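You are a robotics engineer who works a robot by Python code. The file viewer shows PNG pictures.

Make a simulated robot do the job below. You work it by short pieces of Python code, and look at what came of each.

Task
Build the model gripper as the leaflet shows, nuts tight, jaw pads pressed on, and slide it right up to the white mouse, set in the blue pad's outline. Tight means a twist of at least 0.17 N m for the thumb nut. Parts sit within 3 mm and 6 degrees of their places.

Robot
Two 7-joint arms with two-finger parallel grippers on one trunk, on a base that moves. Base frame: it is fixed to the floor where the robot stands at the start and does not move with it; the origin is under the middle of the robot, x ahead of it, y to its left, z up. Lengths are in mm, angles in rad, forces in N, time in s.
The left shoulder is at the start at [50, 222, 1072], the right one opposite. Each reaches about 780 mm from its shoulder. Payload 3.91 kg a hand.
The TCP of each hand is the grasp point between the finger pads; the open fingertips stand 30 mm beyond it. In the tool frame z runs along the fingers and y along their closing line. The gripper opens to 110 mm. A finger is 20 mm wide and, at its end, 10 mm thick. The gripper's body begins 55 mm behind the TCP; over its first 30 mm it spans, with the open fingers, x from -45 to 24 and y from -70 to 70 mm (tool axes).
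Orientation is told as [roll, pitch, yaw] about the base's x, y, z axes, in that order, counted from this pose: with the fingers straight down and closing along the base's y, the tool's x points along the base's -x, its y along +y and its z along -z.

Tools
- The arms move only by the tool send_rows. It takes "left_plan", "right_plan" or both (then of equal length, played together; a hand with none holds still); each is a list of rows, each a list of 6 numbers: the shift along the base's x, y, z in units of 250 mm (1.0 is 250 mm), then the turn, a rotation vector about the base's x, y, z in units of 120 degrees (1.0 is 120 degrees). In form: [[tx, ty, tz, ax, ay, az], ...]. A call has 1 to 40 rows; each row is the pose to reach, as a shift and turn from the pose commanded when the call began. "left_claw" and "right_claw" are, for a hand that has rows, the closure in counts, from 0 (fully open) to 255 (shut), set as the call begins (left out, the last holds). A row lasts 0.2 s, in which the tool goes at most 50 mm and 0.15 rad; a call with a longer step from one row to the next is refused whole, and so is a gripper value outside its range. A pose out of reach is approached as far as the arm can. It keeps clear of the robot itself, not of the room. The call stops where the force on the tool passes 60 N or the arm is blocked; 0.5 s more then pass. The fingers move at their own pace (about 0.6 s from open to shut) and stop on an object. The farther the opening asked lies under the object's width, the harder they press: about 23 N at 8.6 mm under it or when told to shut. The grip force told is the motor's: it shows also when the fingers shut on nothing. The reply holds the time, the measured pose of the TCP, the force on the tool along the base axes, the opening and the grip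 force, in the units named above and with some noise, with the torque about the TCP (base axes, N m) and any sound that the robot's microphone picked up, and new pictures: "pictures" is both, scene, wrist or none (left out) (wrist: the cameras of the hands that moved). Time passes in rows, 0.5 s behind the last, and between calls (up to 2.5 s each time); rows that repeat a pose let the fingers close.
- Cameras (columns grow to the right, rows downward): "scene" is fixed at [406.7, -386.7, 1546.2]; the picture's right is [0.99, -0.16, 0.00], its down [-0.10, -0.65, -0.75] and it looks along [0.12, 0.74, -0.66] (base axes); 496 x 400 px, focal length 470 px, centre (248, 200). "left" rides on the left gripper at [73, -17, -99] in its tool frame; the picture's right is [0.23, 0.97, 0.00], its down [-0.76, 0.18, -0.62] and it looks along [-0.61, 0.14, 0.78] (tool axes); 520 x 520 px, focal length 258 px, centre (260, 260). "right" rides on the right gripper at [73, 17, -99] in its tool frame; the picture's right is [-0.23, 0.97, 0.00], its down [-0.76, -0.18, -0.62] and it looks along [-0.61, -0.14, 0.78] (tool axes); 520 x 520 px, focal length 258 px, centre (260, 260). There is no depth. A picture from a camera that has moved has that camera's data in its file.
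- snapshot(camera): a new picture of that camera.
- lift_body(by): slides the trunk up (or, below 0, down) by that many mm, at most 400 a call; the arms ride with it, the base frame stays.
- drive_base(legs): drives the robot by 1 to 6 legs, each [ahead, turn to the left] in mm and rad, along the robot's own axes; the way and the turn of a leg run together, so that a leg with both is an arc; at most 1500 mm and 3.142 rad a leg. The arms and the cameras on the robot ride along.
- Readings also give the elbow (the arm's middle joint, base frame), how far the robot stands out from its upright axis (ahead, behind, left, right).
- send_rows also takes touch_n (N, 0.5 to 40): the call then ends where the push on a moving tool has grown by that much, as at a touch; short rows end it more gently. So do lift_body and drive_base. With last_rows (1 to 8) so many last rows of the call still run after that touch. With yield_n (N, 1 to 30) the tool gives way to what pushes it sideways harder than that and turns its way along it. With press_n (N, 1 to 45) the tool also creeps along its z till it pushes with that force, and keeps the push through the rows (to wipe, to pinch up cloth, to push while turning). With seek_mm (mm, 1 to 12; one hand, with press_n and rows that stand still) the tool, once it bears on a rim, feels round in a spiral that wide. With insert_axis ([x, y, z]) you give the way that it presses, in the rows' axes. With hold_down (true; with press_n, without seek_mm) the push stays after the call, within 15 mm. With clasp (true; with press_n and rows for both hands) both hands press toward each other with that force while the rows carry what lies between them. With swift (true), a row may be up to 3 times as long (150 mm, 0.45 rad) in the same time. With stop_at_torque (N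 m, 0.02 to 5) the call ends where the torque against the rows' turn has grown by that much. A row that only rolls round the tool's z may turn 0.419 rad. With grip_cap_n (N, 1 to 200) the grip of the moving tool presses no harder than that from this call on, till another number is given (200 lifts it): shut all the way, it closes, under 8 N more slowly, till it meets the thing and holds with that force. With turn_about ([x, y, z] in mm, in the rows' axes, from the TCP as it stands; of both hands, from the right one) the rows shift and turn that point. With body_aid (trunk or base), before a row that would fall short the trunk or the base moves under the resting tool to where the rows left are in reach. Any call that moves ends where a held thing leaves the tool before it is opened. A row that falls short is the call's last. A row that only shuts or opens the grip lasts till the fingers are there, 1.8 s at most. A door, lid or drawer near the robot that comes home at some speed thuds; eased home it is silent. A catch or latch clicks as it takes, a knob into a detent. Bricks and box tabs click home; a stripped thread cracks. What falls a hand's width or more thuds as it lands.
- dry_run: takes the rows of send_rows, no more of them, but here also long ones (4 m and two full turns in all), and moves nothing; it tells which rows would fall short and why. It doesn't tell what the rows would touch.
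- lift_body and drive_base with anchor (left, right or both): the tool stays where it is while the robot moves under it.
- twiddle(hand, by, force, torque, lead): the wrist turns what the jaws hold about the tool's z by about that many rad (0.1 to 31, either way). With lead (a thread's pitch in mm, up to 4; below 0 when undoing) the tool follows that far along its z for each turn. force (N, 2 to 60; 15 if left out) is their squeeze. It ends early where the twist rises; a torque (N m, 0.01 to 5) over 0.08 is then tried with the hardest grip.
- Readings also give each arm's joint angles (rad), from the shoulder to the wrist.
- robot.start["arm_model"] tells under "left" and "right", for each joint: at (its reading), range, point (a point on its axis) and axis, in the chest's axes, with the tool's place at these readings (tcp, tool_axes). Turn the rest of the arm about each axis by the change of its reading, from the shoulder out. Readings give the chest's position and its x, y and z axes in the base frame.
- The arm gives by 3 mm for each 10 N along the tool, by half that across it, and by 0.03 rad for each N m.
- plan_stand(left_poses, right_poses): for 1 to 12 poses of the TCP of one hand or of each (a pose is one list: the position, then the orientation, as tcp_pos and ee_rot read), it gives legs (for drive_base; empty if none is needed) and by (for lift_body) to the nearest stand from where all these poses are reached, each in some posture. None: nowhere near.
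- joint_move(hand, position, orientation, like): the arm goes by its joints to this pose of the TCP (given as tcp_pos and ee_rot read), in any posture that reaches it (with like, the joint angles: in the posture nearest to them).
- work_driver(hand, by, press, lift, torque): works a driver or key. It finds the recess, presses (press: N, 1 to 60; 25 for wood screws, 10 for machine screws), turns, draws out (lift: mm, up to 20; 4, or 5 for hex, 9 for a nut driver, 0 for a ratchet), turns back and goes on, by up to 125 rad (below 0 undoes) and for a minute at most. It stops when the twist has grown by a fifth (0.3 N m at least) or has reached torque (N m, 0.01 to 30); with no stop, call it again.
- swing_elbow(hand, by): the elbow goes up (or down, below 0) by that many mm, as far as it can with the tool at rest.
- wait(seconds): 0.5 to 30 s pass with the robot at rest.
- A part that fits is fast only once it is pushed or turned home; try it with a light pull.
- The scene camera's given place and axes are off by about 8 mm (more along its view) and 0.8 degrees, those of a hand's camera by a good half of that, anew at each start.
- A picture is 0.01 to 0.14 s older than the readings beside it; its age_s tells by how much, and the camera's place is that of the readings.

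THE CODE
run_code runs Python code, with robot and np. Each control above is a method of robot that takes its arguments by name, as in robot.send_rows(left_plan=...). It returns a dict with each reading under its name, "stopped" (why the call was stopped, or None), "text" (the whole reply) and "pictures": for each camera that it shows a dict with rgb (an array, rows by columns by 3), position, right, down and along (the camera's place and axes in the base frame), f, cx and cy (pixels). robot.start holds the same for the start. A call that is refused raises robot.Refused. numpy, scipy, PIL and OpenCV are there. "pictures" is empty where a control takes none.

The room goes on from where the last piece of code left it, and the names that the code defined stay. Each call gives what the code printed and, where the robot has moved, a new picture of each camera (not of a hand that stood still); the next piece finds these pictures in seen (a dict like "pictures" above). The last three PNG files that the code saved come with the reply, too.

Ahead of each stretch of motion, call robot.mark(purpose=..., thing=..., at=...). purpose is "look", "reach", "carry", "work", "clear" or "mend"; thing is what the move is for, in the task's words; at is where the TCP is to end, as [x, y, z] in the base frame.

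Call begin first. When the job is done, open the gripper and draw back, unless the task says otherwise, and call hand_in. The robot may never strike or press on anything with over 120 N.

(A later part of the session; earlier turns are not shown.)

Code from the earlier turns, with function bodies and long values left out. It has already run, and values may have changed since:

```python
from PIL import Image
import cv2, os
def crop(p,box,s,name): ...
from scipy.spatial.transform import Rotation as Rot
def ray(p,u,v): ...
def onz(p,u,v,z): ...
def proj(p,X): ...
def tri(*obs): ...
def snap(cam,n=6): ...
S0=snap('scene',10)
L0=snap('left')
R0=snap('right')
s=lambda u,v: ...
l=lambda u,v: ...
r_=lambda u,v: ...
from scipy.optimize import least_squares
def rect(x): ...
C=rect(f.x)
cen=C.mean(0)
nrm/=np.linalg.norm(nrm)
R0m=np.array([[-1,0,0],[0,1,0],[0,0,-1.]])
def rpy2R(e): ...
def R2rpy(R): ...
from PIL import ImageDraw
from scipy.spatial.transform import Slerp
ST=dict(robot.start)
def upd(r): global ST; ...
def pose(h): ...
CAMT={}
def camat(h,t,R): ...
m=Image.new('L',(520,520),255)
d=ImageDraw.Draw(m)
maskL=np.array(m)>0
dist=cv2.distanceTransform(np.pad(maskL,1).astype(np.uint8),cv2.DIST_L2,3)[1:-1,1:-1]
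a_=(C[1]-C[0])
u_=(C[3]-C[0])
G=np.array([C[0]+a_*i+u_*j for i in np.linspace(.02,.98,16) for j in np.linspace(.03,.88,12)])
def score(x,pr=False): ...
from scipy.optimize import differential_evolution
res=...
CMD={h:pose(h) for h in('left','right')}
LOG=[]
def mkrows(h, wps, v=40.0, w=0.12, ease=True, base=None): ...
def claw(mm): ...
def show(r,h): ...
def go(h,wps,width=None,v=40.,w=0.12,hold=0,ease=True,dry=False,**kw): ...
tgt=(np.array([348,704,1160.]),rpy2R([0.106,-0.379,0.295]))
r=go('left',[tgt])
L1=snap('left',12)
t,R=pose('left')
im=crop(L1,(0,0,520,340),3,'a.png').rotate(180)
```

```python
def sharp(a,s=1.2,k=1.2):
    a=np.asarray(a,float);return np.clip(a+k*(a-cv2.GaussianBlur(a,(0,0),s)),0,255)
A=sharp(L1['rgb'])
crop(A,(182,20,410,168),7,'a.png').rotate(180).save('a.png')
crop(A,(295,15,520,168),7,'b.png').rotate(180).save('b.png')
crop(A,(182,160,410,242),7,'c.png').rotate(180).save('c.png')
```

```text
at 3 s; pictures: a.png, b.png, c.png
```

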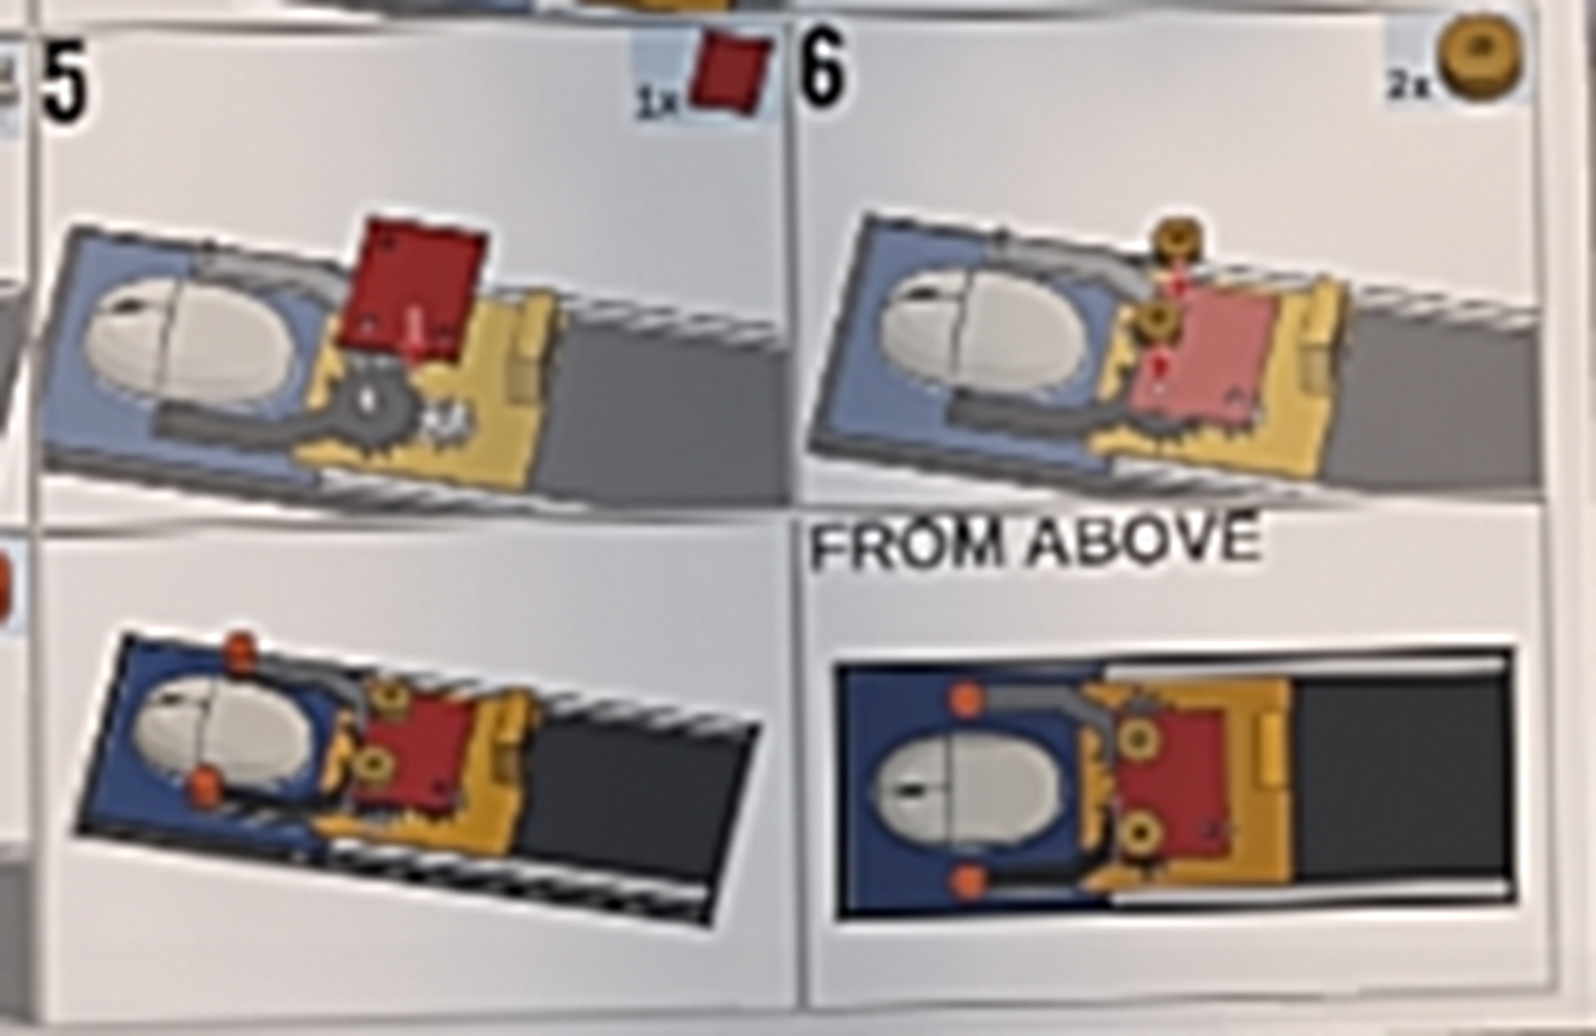

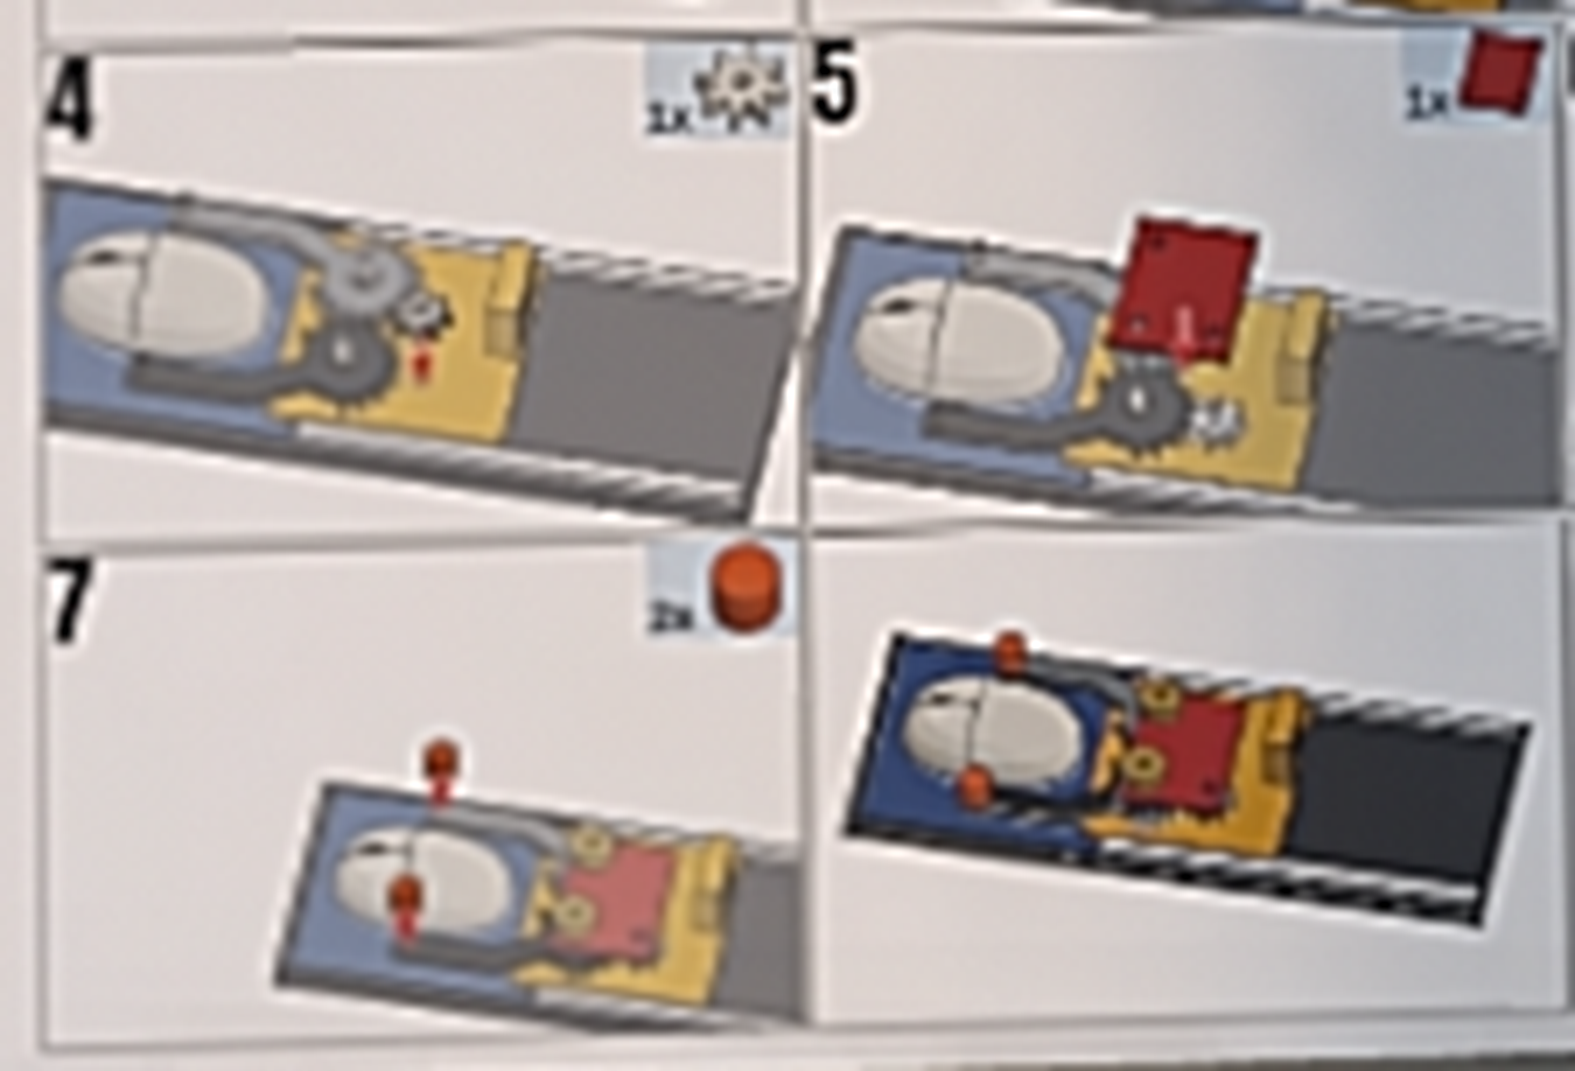

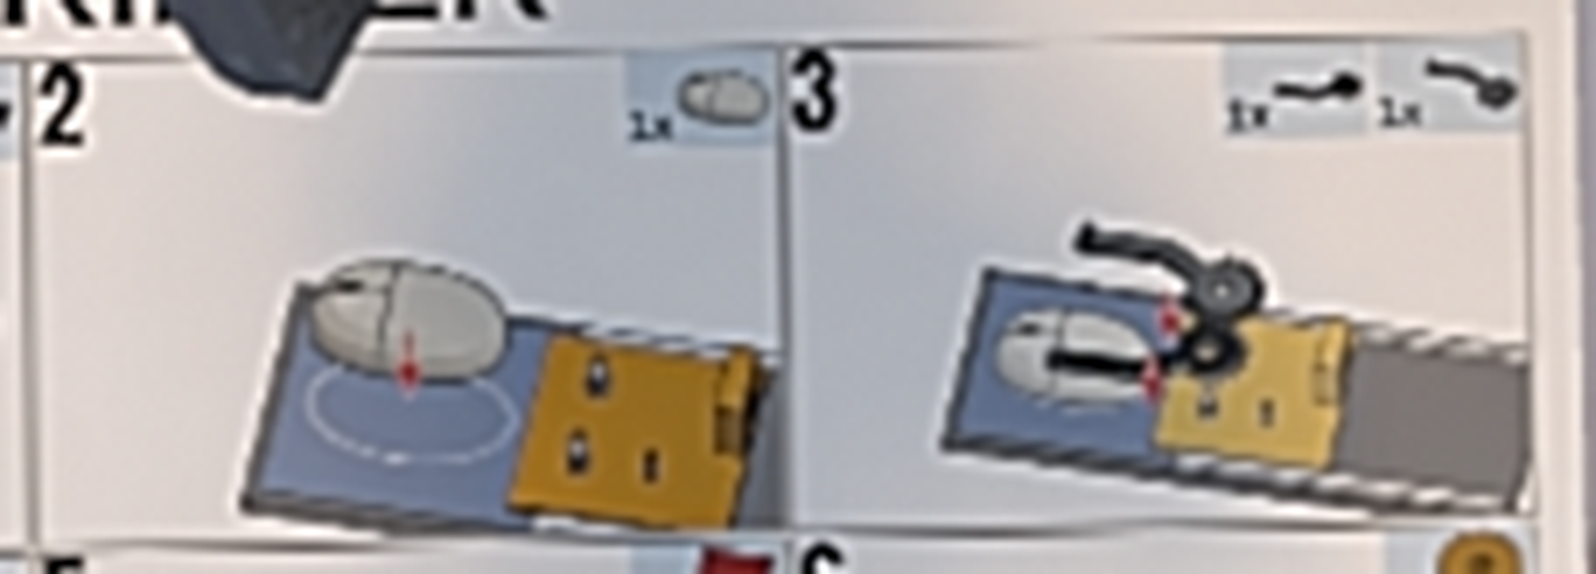

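```python
for c in ['left','right']:
    p=robot.snapshot(camera=c)['pictures'][c]; print(c,p['position'],p['along'],p['right'])
print(seen['left']['position'],L1['position'])
# rectify 'from above'
src=np.array([[410-838/7,168-664/7],[410-1514/7,168-647/7],[410-1517/7,168-905/7],[410-839/7,168-921/7]],np.float32)-0.5
dst=np.array([[50,50],[1450,50],[1450,590],[50,590]],np.float32)
H=cv2.getPerspectiveTransform(src,dst)
Image.fromarray(cv2.warpPerspective(A.astype(np.uint8),H,(1500,640),flags=cv2.INTER_LANCZOS4)).save('a.png')
def ortho(p,z,x0,x1,y0,y1,s,name=None,grid=10,sh=False):
    # picture: up = +x, left = +y
    xs=x1-(np.arange(int((x1-x0)*s))+.5)/s;ys=y1-(np.arange(int((y1-y0)*s))+.5)/s
    X,Y=np.meshgrid(xs,ys,indexing='ij');uv=proj(p,np.stack([X,Y,np.full_like(X,z)],-1)).astype(np.float32)-0.5
    a=sharp(p['rgb']) if sh else p['rgb']
    o=np.clip(cv2.remap(np.asarray(a,np.float32),uv[...,0],uv[...,1],cv2.INTER_CUBIC),0,255).astype(np.uint8)
    if name:
        im=Image.fromarray(o);d=ImageDraw.Draw(im)
        if grid:
            for x in np.arange(np.ceil(x0/grid)*grid,x1,grid):
                d.text((2,(x1-x)*s-5),str(int(x)),fill=(255,255,0))
                for y in np.arange(np.ceil(y0/grid)*grid,y1,grid):
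                    u,v=(y1-y)*s,(x1-x)*s;d.line([u-2,v,u+2,v],fill=(255,0,255));d.line([u,v-2,u,v+2],fill=(255,0,255))
            for y in np.arange(np.ceil(y0/grid)*grid,y1,grid): d.text(((y1-y)*s-8,2),str(int(y)),fill=(255,255,0))
        im.save(name)
    return o
ortho(S0,835,260,760,-80,640,2,'b.png',50);
```

```text
left [ 255.   649.2 1224.2] [ 0.745  0.458 -0.485] [-0.518  0.856  0.014]
right [ 201.6   70.9 1247.3] [ 0.607 -0.14  -0.782] [0.226 0.974 0.001]
[ 255.   649.2 1224.2] [ 255.   649.2 1224.2]
at 3 s; pictures: a.png, b.png
```

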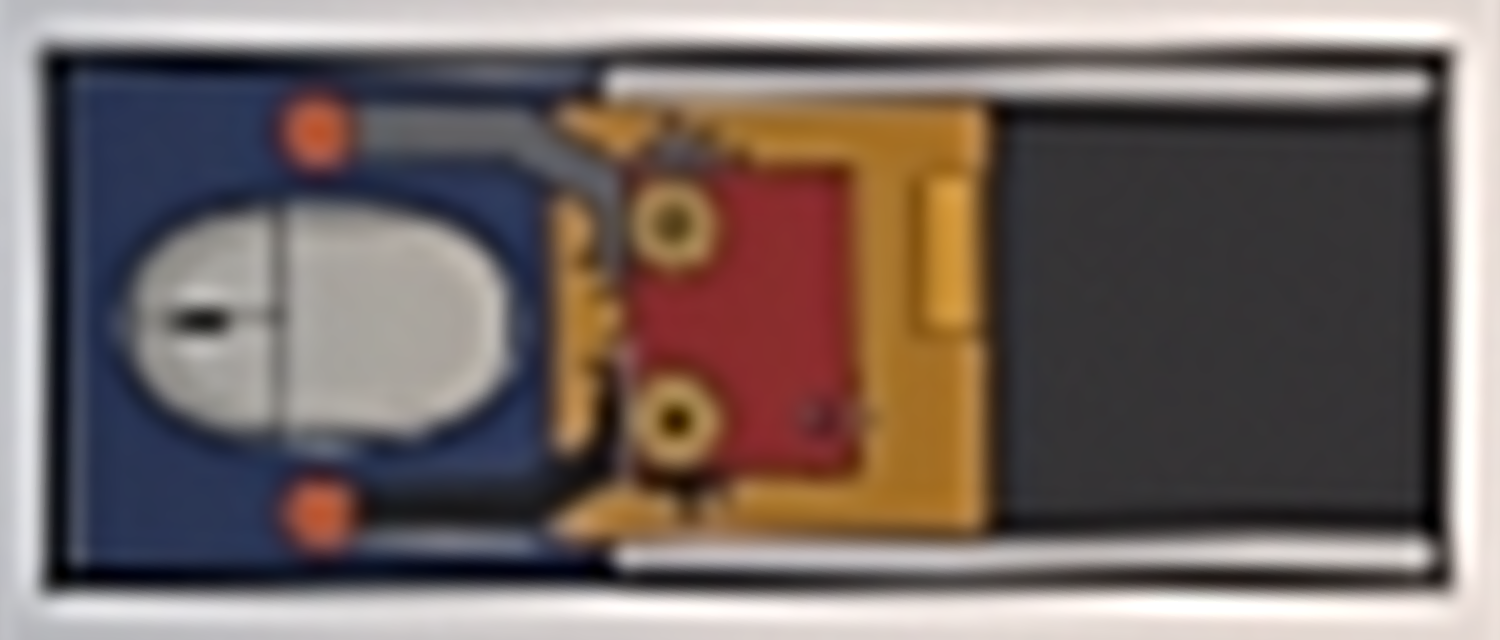

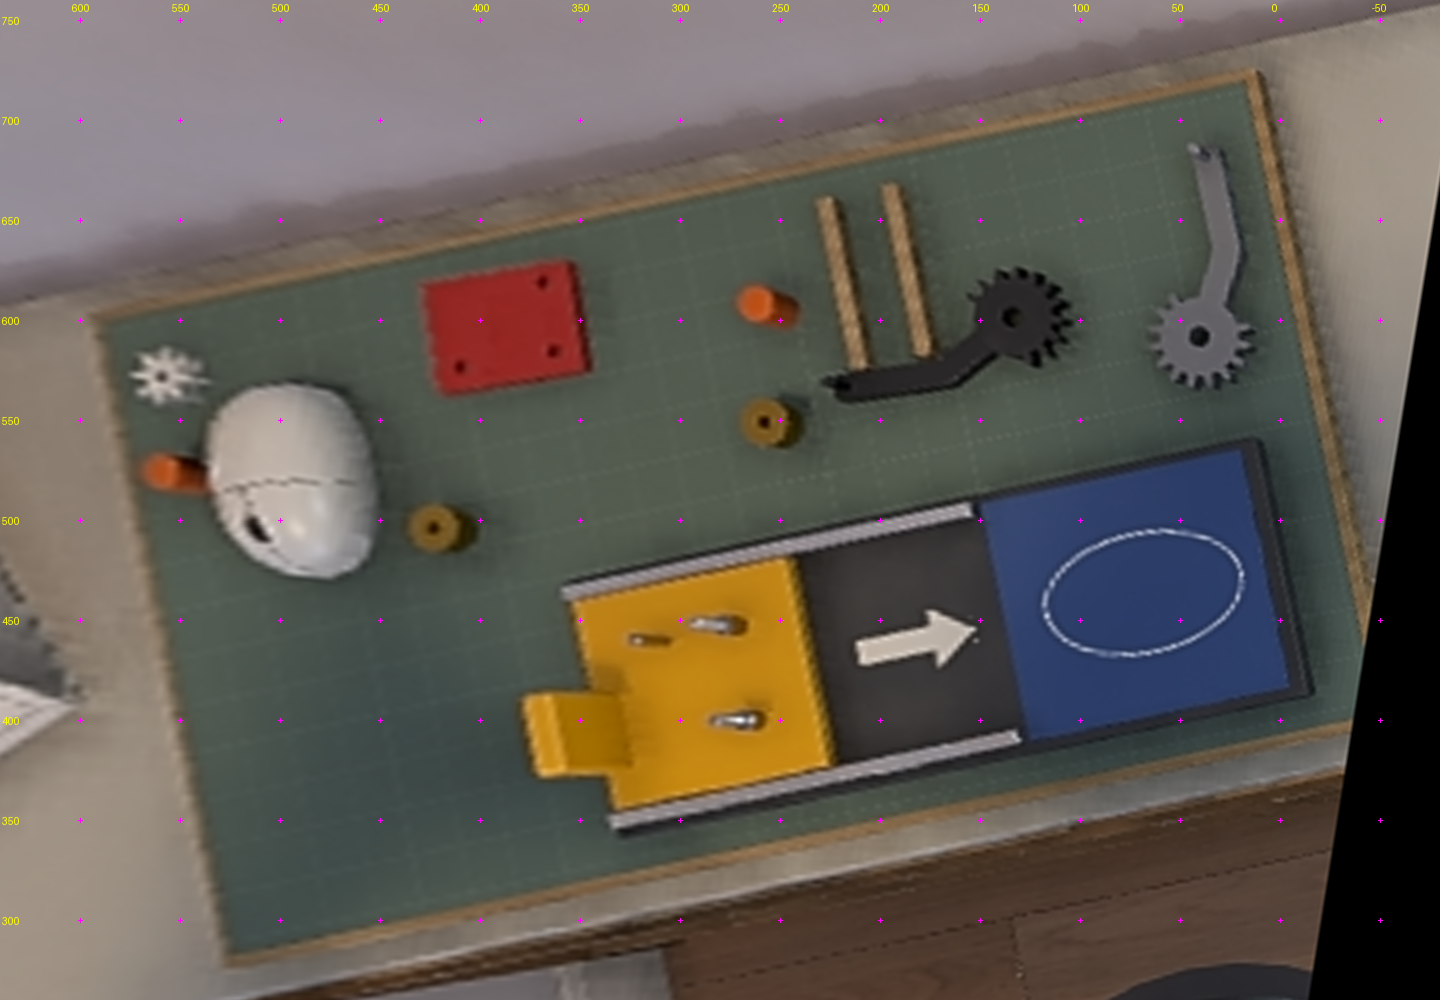

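```python
np.set_printoptions(precision=2,suppress=True)
print('wall base',onz(R0,78,284,0),onz(R0,2,350,0))
print('wheels',onz(R0,180,83,40),onz(R0,275,56,40),onz(L0,178,58,40),onz(L0,70,28,40))
print('cab foot',onz(R0,197,150,0),onz(L0,100,107,0),onz(L0,455,116,0))
lp=[[520,475,870,0,0,.2],[464,67,880,0,0,1.77],[592,40,865,0,0,1.2],[601,134,865,0,0,1.2],[571,555,865,0,0,.2],[596,387,865,0,0,.2],[524,548,868,0,0,.2],[447,275,880,0,0,1.77],[400,265,880,0,0,-.4],[447,275,880,0,0,-1.8]]
print(robot.plan_stand(left_poses=lp)['text'])
print(robot.plan_stand(left_poses=[lp[i] for i in(0,1,4,5,6,7)],right_poses=[lp[i] for i in (2,3,8,9)])['text'])
AM=robot.start['arm_model']
def fk(h,q,all=False):
    m=AM[h];R=np.eye(3);t=np.zeros(3);pts=[]
    for a,p,q0,qi in zip(m['axis'],m['point'],m['at'],q):
        a=np.array(a)/np.linalg.norm(a);p=np.array(p);pts.append(R@p+t)
        Ri=Rot.from_rotvec(a*(qi-q0)).as_matrix();t=t+R@(p-Ri@p);R=R@Ri
    out=R@np.array(m['tcp'])+t,R@np.array(m['tool_axes']).T
    return (out,pts) if all else out
(t,R),pts=fk('left',ST['left_joint angles'],True);print(t+ST['chest position'],R2rpy(R),np.linalg.norm(pts[5]-pts[1]))
q=list(ST['left_joint angles']);q[3]=.035;print(np.linalg.norm(fk('left',q,True)[1][5]-pts[1]))
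```

```text
wall base [ 1092.09 -1379.34     0.  ] [ 1624.13 -2517.83     0.  ]
wheels [ 215.53 -248.39   40.  ] [218.26 125.03  40.  ] [224.94  40.87  40.  ] [ 226.9  -314.87   40.  ]
cab foot [ 471.33 -288.46    0.  ] [ 458.74 -270.56    0.  ] [ 158.66 1150.56    0.  ]
legs: [[75.0, 0.0], [0.0, -0.262]]
by: 0.0
legs: None
by: None
[ 346.79  704.95 1160.58] [ 0.11 -0.38  0.29] 567.9499611048657
586.3025134835364
at 3 s; pictures: scene
```

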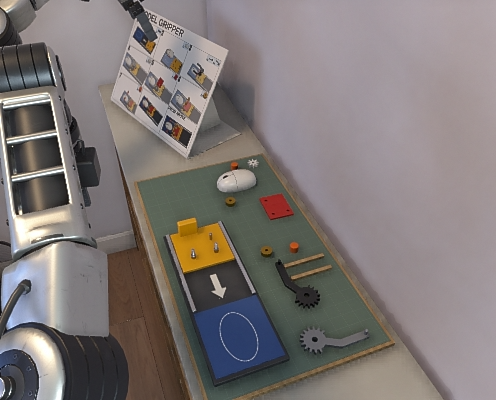

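```python
def Rz(a): return rpy2R([0,0,a])
rl,el=mkrows('left',[([312,578,1020],Rz(0.46))],v=18,w=.045)
rr,er=mkrows('right',[([260,-300,1130],Rz(0.0))],v=40)
print(len(rl),len(rr))
n=max(len(rl),len(rr));rl+=[rl[-1]]*(n-len(rl));rr+=[rr[-1]]*(n-len(rr))
d=robot.dry_run(left_plan=rl,right_plan=rr);print(d['text'])
if 'every row' in d['text']:
    robot.mark(purpose='reach',thing='white mouse',at=[510,470,1020])
    r=upd(robot.send_rows(left_plan=rl,right_plan=rr));show(r,'left');show(r,'right')
    L2=snap('left');L2['tcp']=pose('left');L2['q']=ST['left_joint angles']
    if not r['stopped']:
        r=upd(robot.drive_base(legs=[[60,-0.262]]));print(r['text'])
        CMD={h:pose(h) for h in('left','right')}
```

```text
13 11
right hand would fall short: row 2, 3, 4, 5, 6, 7, 8, 9, 10, 11, 12, 13 (row 2: the arm would meet the robot's body; short by 28.0 mm and 0.0 rad; another posture of the arm reaches the last pose; with body_aid the robot looks for a place from which the rows are in reach)
at 3 s; pictures: scene
```

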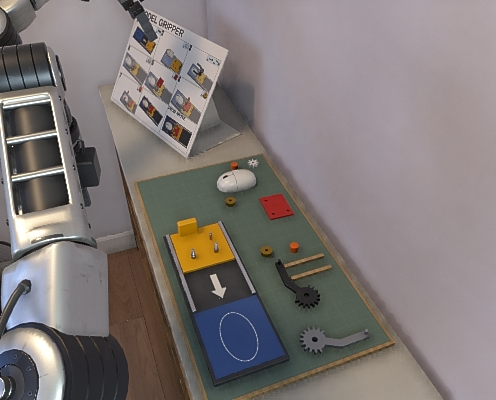

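```python
for wp in ([([330,-330,1080],Rz(0))],[([300,-400,1050],Rz(-.5))],[([330,-60,1080],Rz(0)),([280,-380,1030],Rz(-.3))],[([330,-100,1050],Rz(-.2)),([250,-420,1000],Rz(-.8))],[([280,-400,980],Rz(-.8))]):
    print(wp[-1][0]);go('right',wp,dry=True)
```

```text
[330, -330, 1080]
12 every row is in reach
[300, -400, 1050]
14 every row is in reach
[280, -380, 1030]
14 right hand would fall short: row 14 (row 14: joint 1, 6 at its end (1 is at the shoulder); short by 5.0 mm and 0.0 rad; another posture of the arm reaches the last pose; with body_aid the robot looks for a place from which the rows are in reach)
[250, -420, 1000]
15 every row is in reach
[280, -400, 980]
14 every row is in reach
at 3 s; pictures: scene
```

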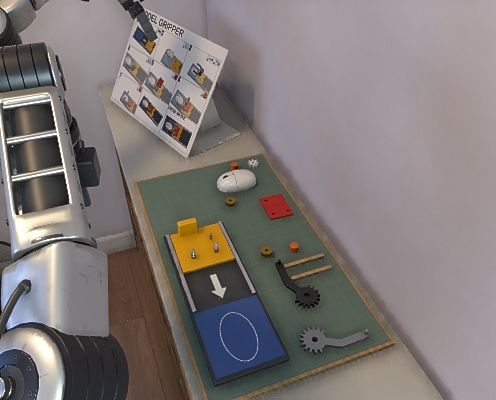

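```python
rl,el=mkrows('left',[([312,578,1020],Rz(0.46))],v=20,w=.05)
rr,er=mkrows('right',[([330,-300,1080],Rz(0.0))],v=40)
n=max(len(rl),len(rr));rl+=[rl[-1]]*(n-len(rl));rr+=[rr[-1]]*(n-len(rr))
d=robot.dry_run(left_plan=rl,right_plan=rr);print(d['text'])
def look(n=8):
    p=snap('left',n);p['tcp']=pose('left');p['q']=ST['left_joint angles'];p['cmd']=CMD['left'];p['w']=ST['left_width'];p['chest']=(ST['chest position'],ST['chest axes']);return p
if 'every row' in d['text']:
    robot.mark(purpose='reach',thing='white mouse',at=[510,470,1020])
    r=upd(robot.send_rows(left_plan=rl,right_plan=rr));show(r,'left');show(r,'right')
    CMD['left']=el
    L2=look()
    if not r['stopped']:
        r=upd(robot.drive_base(legs=[[60,-0.262]]));print(r['text'])
        CMD={h:pose(h) for h in('left','right')}
        L3=look();S1=snap('scene',10)
        for p in (L2,L3):
            t,R=p['tcp'];print(R.T@(p['position']-t))
        crop(L2,(0,0,520,340),3,'a.png');crop(L3,(0,0,520,340),3,'b.png')
```

```text
every row is in reach
t 5.7 stop: None | pos [311.6, 578.3, 1019.3] rot [0.0, 0.0, 0.462] F [-0.2, 0.0, 0.4] T [0.0, 0.0, -0.02] w 110.1 gf 0.1
   extra {"left joints allow a turn about the tool's z of": [3.316, -3.142], "right joints allow a turn about the tool's z of": [5.411, -0.698]}
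t 5.7 stop: None | pos [330.7, -299.4, 1080.6] rot [0.004, 0.0, 0.0] F [0.5, 0.6, 0.0] T [0.01, -0.02, -0.02] w 109.9 gf 0.0
   extra {"left joints allow a turn about the tool's z of": [3.316, -3.142], "right joints allow a turn about the tool's z of": [5.411, -0.698]}
time_s: 7.2
left_tcp_pos: [509.2, 471.9, 1019.4]
left_ee_rot: [0.0, 0.001, 0.201]
left_ft_force: [0.1, 0.8, 0.4]
left_ft_torque: [0.02, 0.0, -0.02]
left_width: 110.1
left_finger_force: 0.1
left_joint angles: [0.312, 1.963, -0.298, 1.459, 1.937, -1.646, 0.244]
left_elbow: [220.3, 465.0, 1182.8]
right_tcp_pos: [300.8, -382.4, 1080.4]
right_ee_rot: [0.001, 0.0, -0.262]
right_ft_force: [0.6, 0.2, 0.2]
right_ft_torque: [-0.06, 0.01, -0.03]
right_width: 109.9
right_finger_force: 0.1
right_joint angles: [2.138, 1.192, -1.517, 1.99, -1.112, 2.0, -2.238]
right_elbow: [83.8, -522.6, 1143.1]
trunk travel left (down, up): [-314.0, 169.0]
robot x, y, heading: [60.1, -7.5, -0.263]
stands out: [379.0, 293.0, 647.0, 555.0]
chest position: [58.9, -7.6, 1071.4]
chest axes: [[0.966, -0.2586, -0.0001], [0.2586, 0.966, 0.0002], [0.0, -0.0002, 1.0]]
[ 74.12 -15.15 -99.8 ]
[ 74.52 -16.17 -98.73]
at 7 s; pictures: scene, right, left, a.png, b.png
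```

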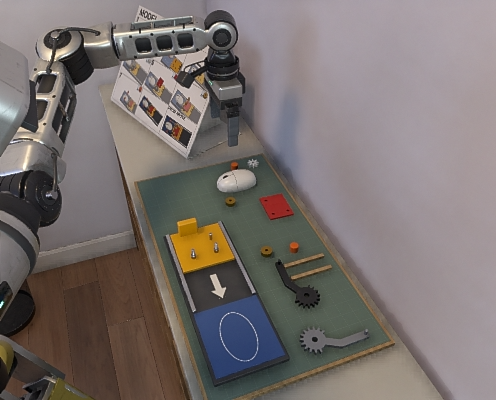

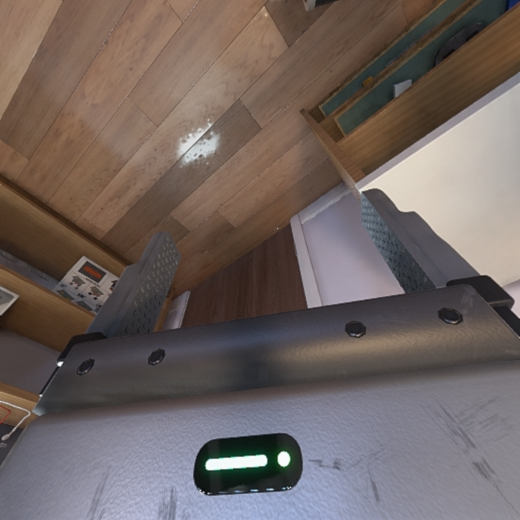

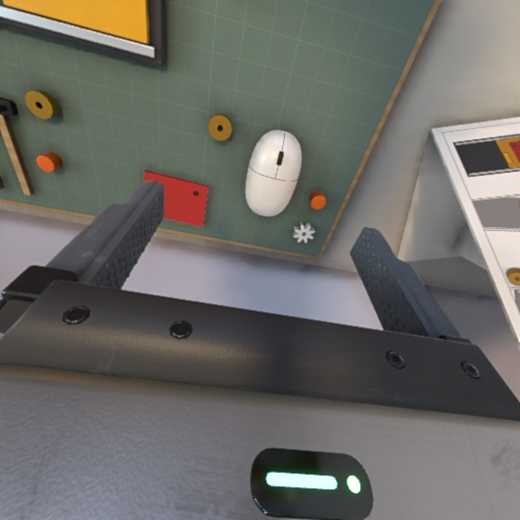

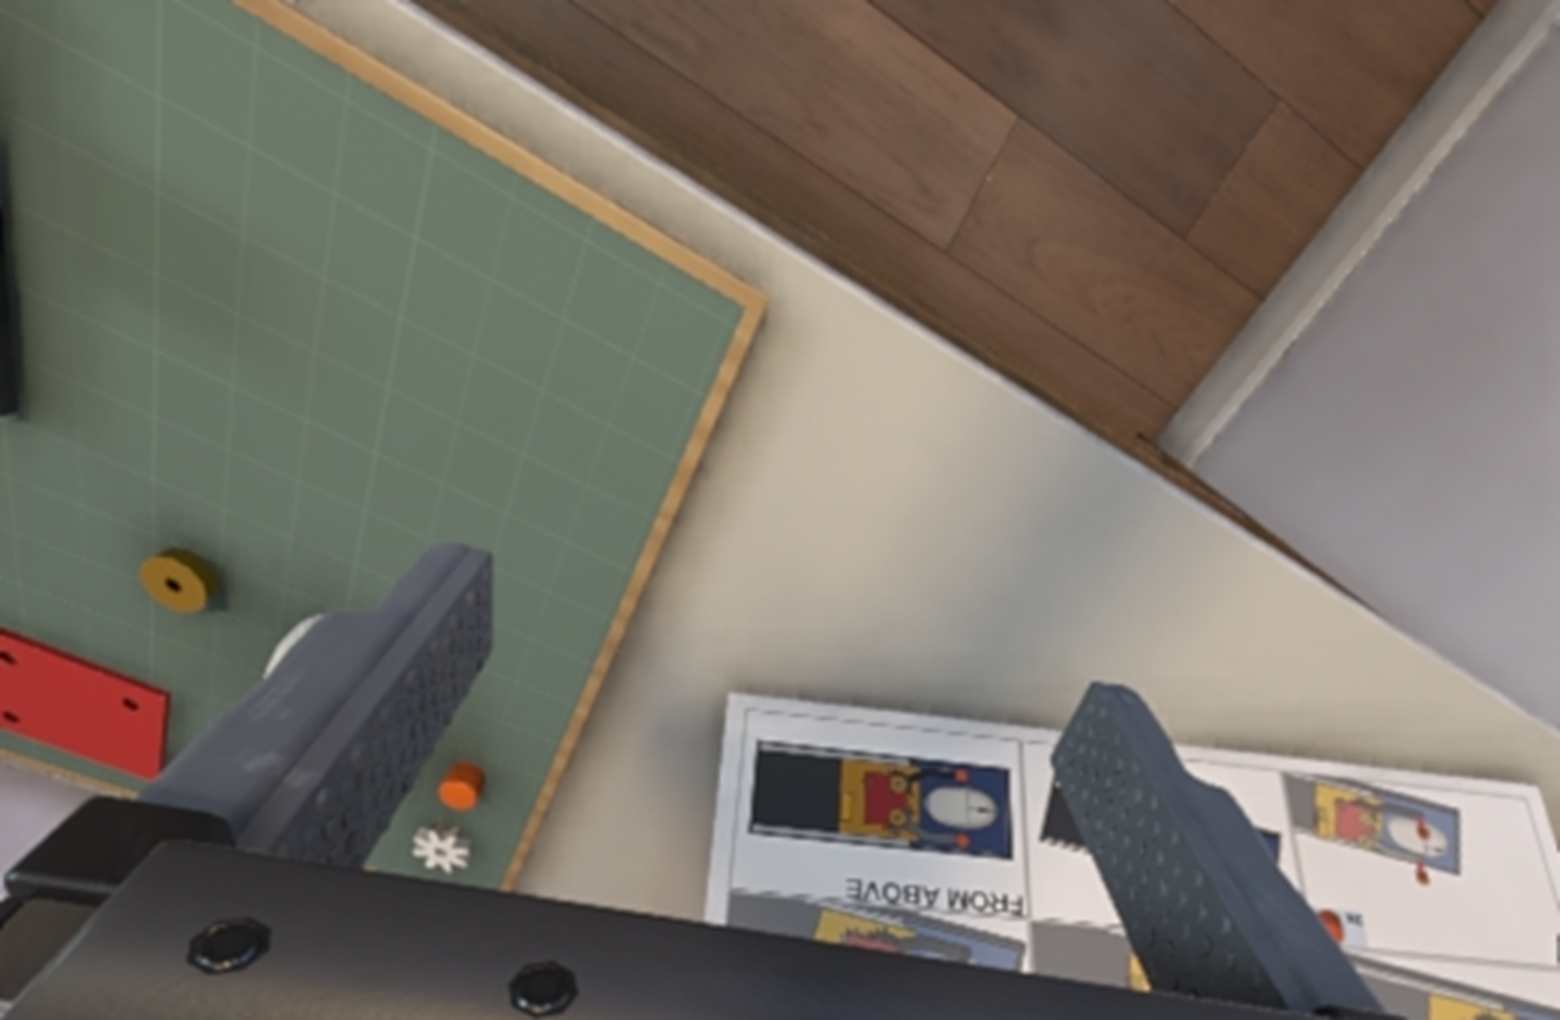

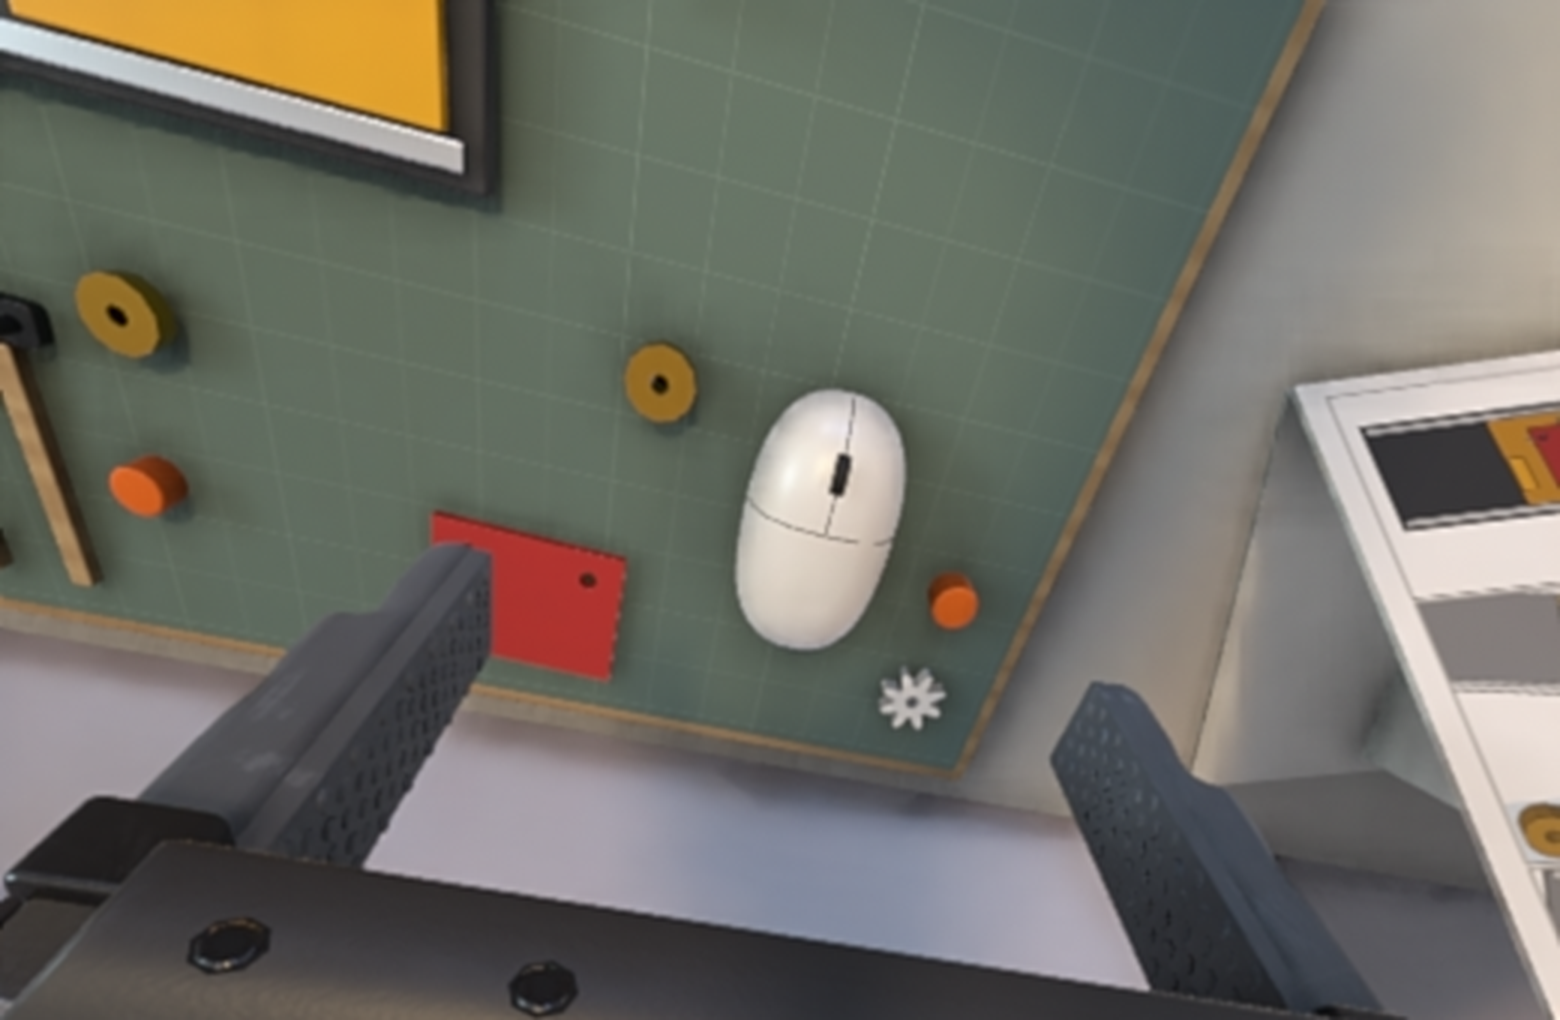

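```python
L0['tcp']=(np.array(robot.start['left_tcp_pos']),rpy2R(robot.start['left_ee_rot']));L0['cmd']=L0['tcp'];L0['q']=robot.start['left_joint angles'];L0['chest']=(robot.start['chest position'],robot.start['chest axes'])
r1=LOG[0][2];L1['tcp']=(np.array(r1['left_tcp_pos']),rpy2R(r1['left_ee_rot']));L1['cmd']=LOG[0][1];L1['q']=r1['left_joint angles'];L1['chest']=(r1['chest position'],r1['chest axes'])
def fkw(p):
    t,R=fk('left',p['q']);Rc=np.array(p['chest'][1]).T;return Rc@t+p['chest'][0],Rc@R
for p in (L0,L1,L2,L3):
    print([R.T@(p['position']-t) for t,R in (p['tcp'],p['cmd'],fkw(p))])
def blob(p,u,v,r=4,ch=None,dark=True):
    a=np.asarray(p['rgb'],float);g=a.mean(2) if ch is None else a@np.array(ch)
    if not dark:g=-g
    for it in range(5):
        yy,xx=np.mgrid[-r:r+.01:.25,-r:r+.01:.25];m=xx**2+yy**2<=r*r
        z=cv2.remap(g.astype(np.float32),(xx+u-.5).astype(np.float32),(yy+v-.5).astype(np.float32),cv2.INTER_CUBIC)
        hi=np.median(z[m&(xx**2+yy**2>(r*.8)**2)]);lo=z[m].min()
        w=np.clip((hi-z)/(hi-lo)-.35,0,.35)*m
        u+=(w*xx).sum()/w.sum();v+=(w*yy).sum()/w.sum()
    return float(u),float(v)
V=dict(S=S0,R0=R0,L0=L0,L1=L1,L2=L2,L3=L3)
OBS={}
def ob(n,vw,u,v,r=0,**k):
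    if r:u,v=blob(V[vw],u,v,r,**k)
    OBS[(n,vw)]=(u,v)
def sheet(keys,name,half=10,sc=8,cols=9):
    W=2*half*sc;im=Image.new('RGB',(cols*W,int(np.ceil(len(keys)/cols))*W));
    for i,k in enumerate(keys):
        u,v=OBS[k];M=np.array([[1/sc,0,u-half-.5+.5/sc],[0,1/sc,v-half-.5+.5/sc]])
        t=Image.fromarray(np.clip(cv2.warpAffine(np.asarray(V[k[1]]['rgb'],np.float32),M,(W,W),flags=cv2.INTER_CUBIC|cv2.WARP_INVERSE_MAP),0,255).astype(np.uint8))
        d=ImageDraw.Draw(t);c=W/2-.5;d.line([c-5,c,c+5,c],fill=(0,255,255));d.line([c,c-5,c,c+5],fill=(0,255,255));d.text((2,2),k[0]+' '+k[1],fill=(255,255,0));im.paste(t,(i%cols*W,i//cols*W))
    im.save(name)
RED=(1,0,0)
ob('nutA','S',140+361/4,140+241/4,2,ch=RED);ob('nutA','L0',951/3.5,170+415/3.5,3,ch=RED);ob('nutA','R0',210+1092/4,100+462/4,3.5,ch=RED);ob('nutA','L2',172/3,584/3,5,ch=RED);ob('nutA','L3',660/3,384/3,6,ch=RED)
ob('nutB','S',140+506/4,140+440/4,2.5,ch=RED);ob('nutB','L0',656/3.5,170+434/3.5,3,ch=RED);ob('nutB','L3',117/3,315/3,6,ch=RED)
ob('pinion','S',140+452/4,140+90/4,2);ob('pinion','L1',520-1231/3,340-671/3,3.5);ob('pinion','L2',440/3,851/3,3.5);ob('pinion','L3',912/3,702/3,4)
ob('redH1','S',140+503/4,140+242/4,2.5,ch=RED);ob('redH1','R0',210+1022/4,100+596/4,3,ch=RED);ob('redH1','L2',130/3,704/3,5,ch=RED);ob('redH1','L3',587/3,580/3,5,ch=RED)
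ob('redH3','S',140+592/4,140+282/4,2.5,ch=RED);ob('redH3','L2',10/3,717/3,3.3,ch=RED)
ob('padA','S',140+377/4,140+97/4);ob('padA','L0',1151/3.5,170+484/3.5);ob('padA','L1',520-1251/3,340-762/3);ob('padA','L2',459/3,793/3);ob('padA','L3',955/3,608/3)
ob('padB','S',140+617/4,140+420/4);ob('padB','R0',210+705/4,100+702/4);ob('padB','L3',137/3,490/3)
ob('matFL','L0',1316/3.5,170+111/3.5);ob('matFL','L2',746/3,304/3)
ob('matFR','S',140+490/4,140+57/4);ob('matFR','L1',520-1149/3,340-603/3);ob('matFR','L3',956/3,769/3)
ob('leafBR','S',100+610/7,1108/7);ob('leafBR','L1',520-1017/3,340-957/3);ob('leafBR','L2',729/3,694/3);ob('leafBR','L3',1295/3,387/3)
ob('yelBF','S',140+311/4,140+332/4);ob('yelBF','L0',833/3.5,170+351/3.5);ob('yelBF','L3',446/3,131/3);ob('yelBF','R0',210+939/4,100+431/4)
ob('yelFN','S',140+176/4,140+529/4);ob('yelFN','L0',590/3.5,170+179/3.5);ob('yelFN','R0',210+645/4,100+318/4)
ob('yelBN','S',140+121/4,140+380/4);ob('yelBN','L0',826/3.5,170+182/3.5);ob('yelBN','R0',210+936/4,100+201/4)
ob('blueFN','S',140+305/4,140+957/4);ob('blueFN','L0',92/3.5,170+144/3.5);ob('blueFN','R0',210+139/4,100+498/4)
ob('blueFF','S',140+582/4,140+858/4);ob('blueFF','R0',210+243/4,100+681/4)
ob('greyH','S',140+699/4,140+797/4,5);ob('greyH','R0',210+303/4,100+742/4,4)
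sheet(list(OBS),'a.png')
```

```text
[array([ 75.02, -13.83, -99.06]), array([ 75.02, -13.83, -99.06]), array([  73.84,  -15.28, -100.  ])]
[array([ 73.68, -15.76, -99.4 ]), array([  73.72,  -14.83, -100.6 ]), array([ 73.13, -16.69, -99.74])]
[array([ 74.12, -15.15, -99.8 ]), array([ 74.32, -14.85, -99.1 ]), array([  73.71,  -16.25, -100.33])]
[array([ 74.52, -16.17, -98.73]), array([ 74.52, -16.17, -98.73]), array([ 74.31, -16.19, -98.88])]
at 7 s; pictures: a.png
```

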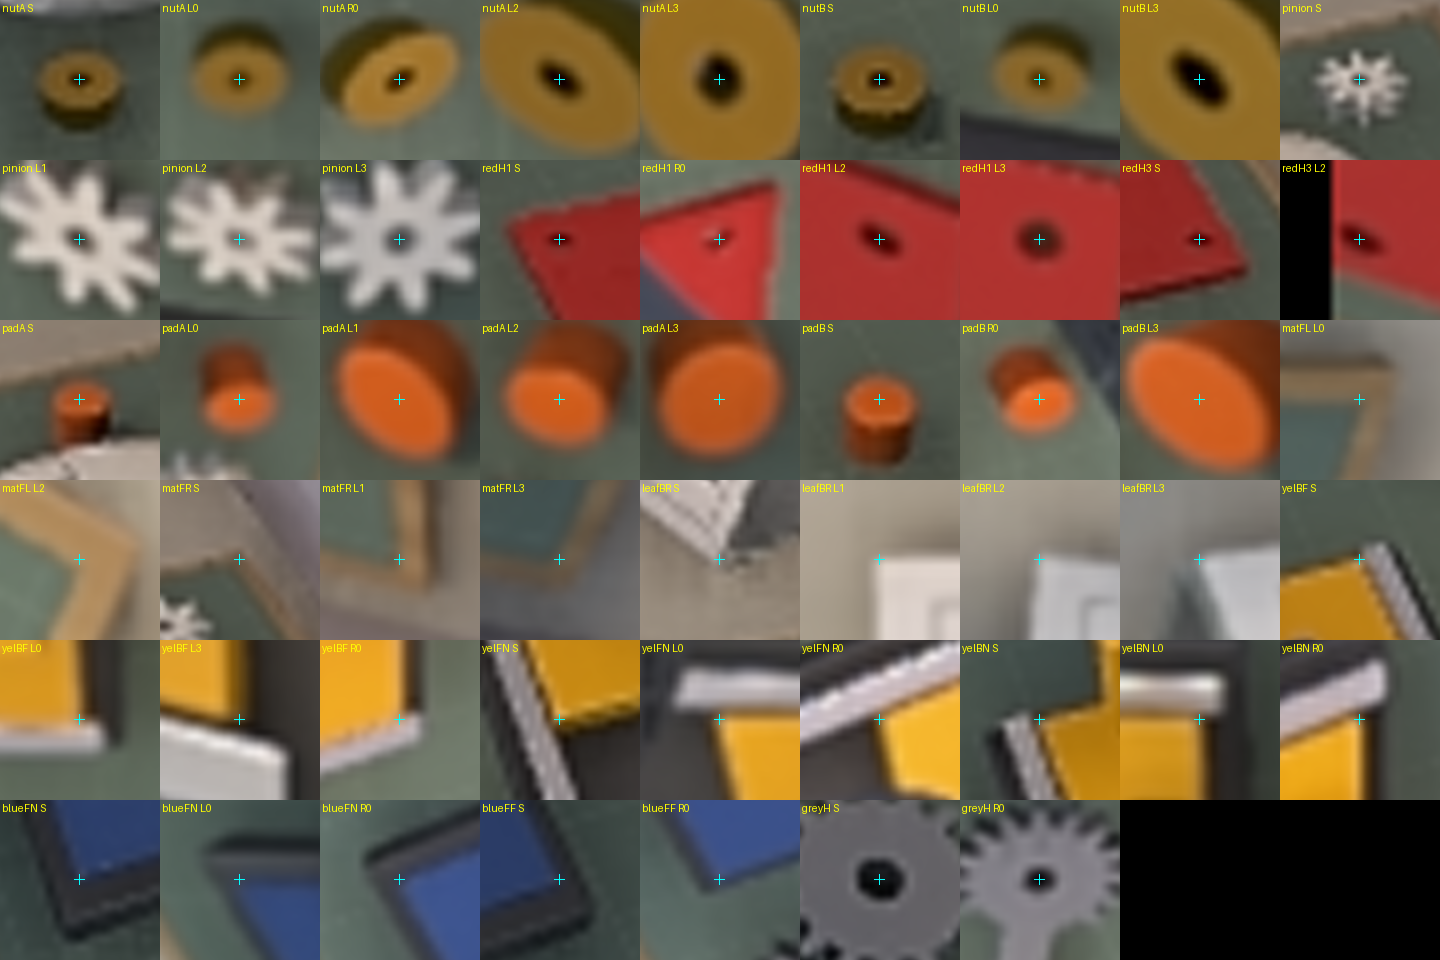

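```python
def Rc(p):
    M=np.array([p['right'],p['down'],p['along']]).T;U,_,Vt=np.linalg.svd(M);return U@Vt
def corr(p,e,fs=0):
    R=Rc(p);q=dict(p);q['position']=p['position']+R@e[:3];R=R@Rot.from_rotvec(e[3:6]).as_matrix()
    q['right'],q['down'],q['along']=R.T;q['f']=p['f']*(1+fs);return q
SIG={}
def BA(sv=.5,sr=.0015,pr=True,extra=None,useK=False):
    global E,PT,VE,KK
    names=sorted({k[0] for k in OBS if sum(1 for j in OBS if j[0]==k[0])>1});lv=[v for v in V if v[0]=='L' and any(k[1]==v and k[0] in names for k in OBS)]
    X0=np.array([tri(*[(V[k[1]],*OBS[k]) for k in OBS if k[0]==n])[0] for n in names])
    keys=[k for k in OBS if k[0] in names]
    byv={v:[k for k in keys if k[1]==v] for v in V};byv={v:k for v,k in byv.items() if k}
    idx={v:[names.index(k[0]) for k in ks] for v,ks in byv.items()};uv={v:np.array([OBS[k] for k in ks]) for v,ks in byv.items()};sg={v:np.array([SIG.get(k,.4) for k in ks]) for v,ks in byv.items()}
    def un(x):
        return dict(S=x[0:6]*[5,5,10,.012,.012,.012],R=x[6:12]*[3,3,5,.007,.007,.007],L=x[12:18]*[3,3,5,.007,.007,.007]),{v:x[20+6*i:26+6*i]*[sv,sv,sv,sr,sr,sr] for i,v in enumerate(lv)},x[20+6*len(lv):].reshape(-1,3)+X0,x[18:20]*[.01,.02]*useK
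    def res(x,det=False):
        E,VE,X,K=un(x);out=[x[:20+6*len(lv)]];D={}
        for v in byv:
            c=corr(V[v],E[v[0]]+VE.get(v,0),K[0]*(v[0]=='L'));q=proj(c,X[idx[v]])
            if v[0]=='L' and useK:
                n_=(q-260)/258;q=260+258*n_*(1+K[1]*(n_**2).sum(1,keepdims=True))
            d=q-uv[v];out.append((d/sg[v][:,None]).ravel());D.update(zip(byv[v],d))
        if extra: out.append(extra(dict(zip(names,X)),E))
        return D if det else np.concatenate(out)
    f=least_squares(res,np.zeros(20+6*len(lv)+3*len(names)),loss='soft_l1',f_scale=2)
    E,VE,X,KK=un(f.x);PT=dict(zip(names,X));D=res(f.x,True)
    cov=np.linalg.inv(f.jac.T@f.jac);sd=np.sqrt(np.diag(cov))
    if pr:
        print('cost',f.cost,'n',len(keys),'rms',np.sqrt(np.mean(np.array(list(D.values()))**2)),'K',KK*100)
        for k in E:print(k,E[k][:3],np.degrees(E[k][3:]))
        print('L sd',sd[12:15]*[3,3,5],np.degrees(sd[15:18]*.007))
        if pr>1:
            for v in VE:print(v,Rc(V[v])@VE[v][:3],np.degrees(VE[v][3:]))
        for i,n in enumerate(names):print(n,PT[n],sd[20+6*len(lv)+3*i:][:3])
        print('bad',[(k,d) for k,d in D.items() if np.linalg.norm(d)>1])
for k in OBS:
    if k[0] in('yelBF','matFR','matFL','redH3'):SIG[k]=.9
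    if k[0] in('nutA','nutB','pinion'):SIG[k]=.25
BA(pr=2)
def cal(p): return corr(p,E['L'])
t,R=L3['tcp'];c=cal(L3)
print([ (x,y,proj(c,t+R@np.array([x,y,30]))) for y in(-55,55) for x in (10,-10)])
```

```text
cost 11.973976886125994 n 52 rms 0.21508599536521544 K [-0.  0.]
S [ 5.96 -0.52 -8.93] [-0.11  0.63 -0.41]
R [ 0.48 -2.84 -7.88] [0.21 0.3  0.09]
L [-1.77  1.74  0.56] [-0.09 -0.43  0.05]
L sd [2.03 1.98 2.42] [0.17 0.17 0.14]
L0 [ 0.03 -0.09  0.07] [-0.01 -0.02 -0.  ]
L1 [-0.02 -0.18 -0.05] [ 0.03 -0.04  0.  ]
L2 [ 0.06  0.12 -0.07] [-0.    0.02 -0.  ]
L3 [-0.03  0.14  0.03] [-0.02  0.02  0.01]
blueFF [553.02  16.81 829.25] [2.67 2.66 3.4 ]
blueFN [431.71  -8.42 827.59] [2.41 2.45 3.06]
greyH [611.71  40.65 823.44] [2.82 2.74 3.53]
leafBR [424.15 637.38 805.95] [2.52 2.24 2.99]
matFL [292.42 545.24 813.74] [2.43 2.19 4.56]
matFR [623.58 616.3  812.17] [3.41 2.7  3.85]
nutA [513.9  425.98 828.04] [2.48 2.13 2.8 ]
nutB [567.3  258.09 828.69] [2.48 2.29 2.79]
padA [542.93 562.46 827.68] [2.7  2.24 2.99]
padB [626.8  261.28 830.08] [2.62 2.39 2.89]
pinion [593.34 572.7  821.64] [2.82 2.32 3.02]
redH1 [598.   422.26 819.35] [2.68 2.26 2.95]
redH3 [641.78 380.56 819.51] [3.24 2.54 3.34]
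yelBF [475.58 349.61 832.91] [2.42 2.16 2.97]
yelBN [371.07 328.04 833.3 ] [2.3  2.12 2.8 ]
yelFN [393.76 219.72 833.79] [2.29 2.11 2.8 ]
bad [(('matFR', 'S'), array([-1.1,  0.4]))]
[(10, -55, array([164.87, 183.01])), (-10, -55, array([165.04, 216.25])), (10, 55, array([360.36, 224.23])), (-10, 55, array([345.67, 251.32]))]
at 7 s; pictures: none, as the robot has not moved
```

```python
def zoom(p,box,sc,name=None,pts=(),lines=(),cam=None,gam=1,tick=10):
    a=np.clip(np.asarray(p['rgb'],float)/255,0,1)**gam*255
    W,Hh=int((box[2]-box[0])*sc),int((box[3]-box[1])*sc)
    M=np.array([[1/sc,0,box[0]-.5+.5/sc],[0,1/sc,box[1]-.5+.5/sc]])
    im=Image.fromarray(np.clip(cv2.warpAffine(a.astype(np.float32),M,(W,Hh),flags=cv2.INTER_CUBIC|cv2.WARP_INVERSE_MAP),0,255).astype(np.uint8));d=ImageDraw.Draw(im)
    for u in range(int(np.ceil(box[0]/tick)*tick),int(box[2]),tick): d.line([(u-box[0])*sc,0,(u-box[0])*sc,6],fill=(255,255,0));d.text(((u-box[0])*sc+2,6),str(u),fill=(255,255,0))
    for v in range(int(np.ceil(box[1]/tick)*tick),int(box[3]),tick): d.line([0,(v-box[1])*sc,6,(v-box[1])*sc],fill=(255,255,0));d.text((8,(v-box[1])*sc-4),str(v),fill=(255,255,0))
    f=lambda X:((proj(cam,X) if np.shape(X)[-1]==3 else np.array(X))-box[:2])*sc-.5
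    for X in pts:
        u,v=f(X);d.line([u-4,v,u+4,v],fill=(0,255,255));d.line([u,v-4,u,v+4],fill=(0,255,255))
    cols=[(255,0,255),(0,255,0),(0,255,255),(255,60,60)]
    for i,Ln in enumerate(lines): d.line([tuple(q) for q in f(np.array(Ln))],fill=cols[i%4])
    if name: im.save(name)
    return im
def side(ims,name):
    o=Image.new('RGB',(sum(i.width for i in ims),max(i.height for i in ims)));x=0
    for i in ims:o.paste(i,(x,0));x+=i.width
    o.save(name)
side([zoom(L1,(95,170,180,300),8,gam=.6),zoom(L2,(340,215,440,345),8,gam=.6)],'a.png')
ortho(cal(L3),828,470,630,400,600,6,'b.png',10);
```

```text
at 7 s; pictures: a.png, b.png
```

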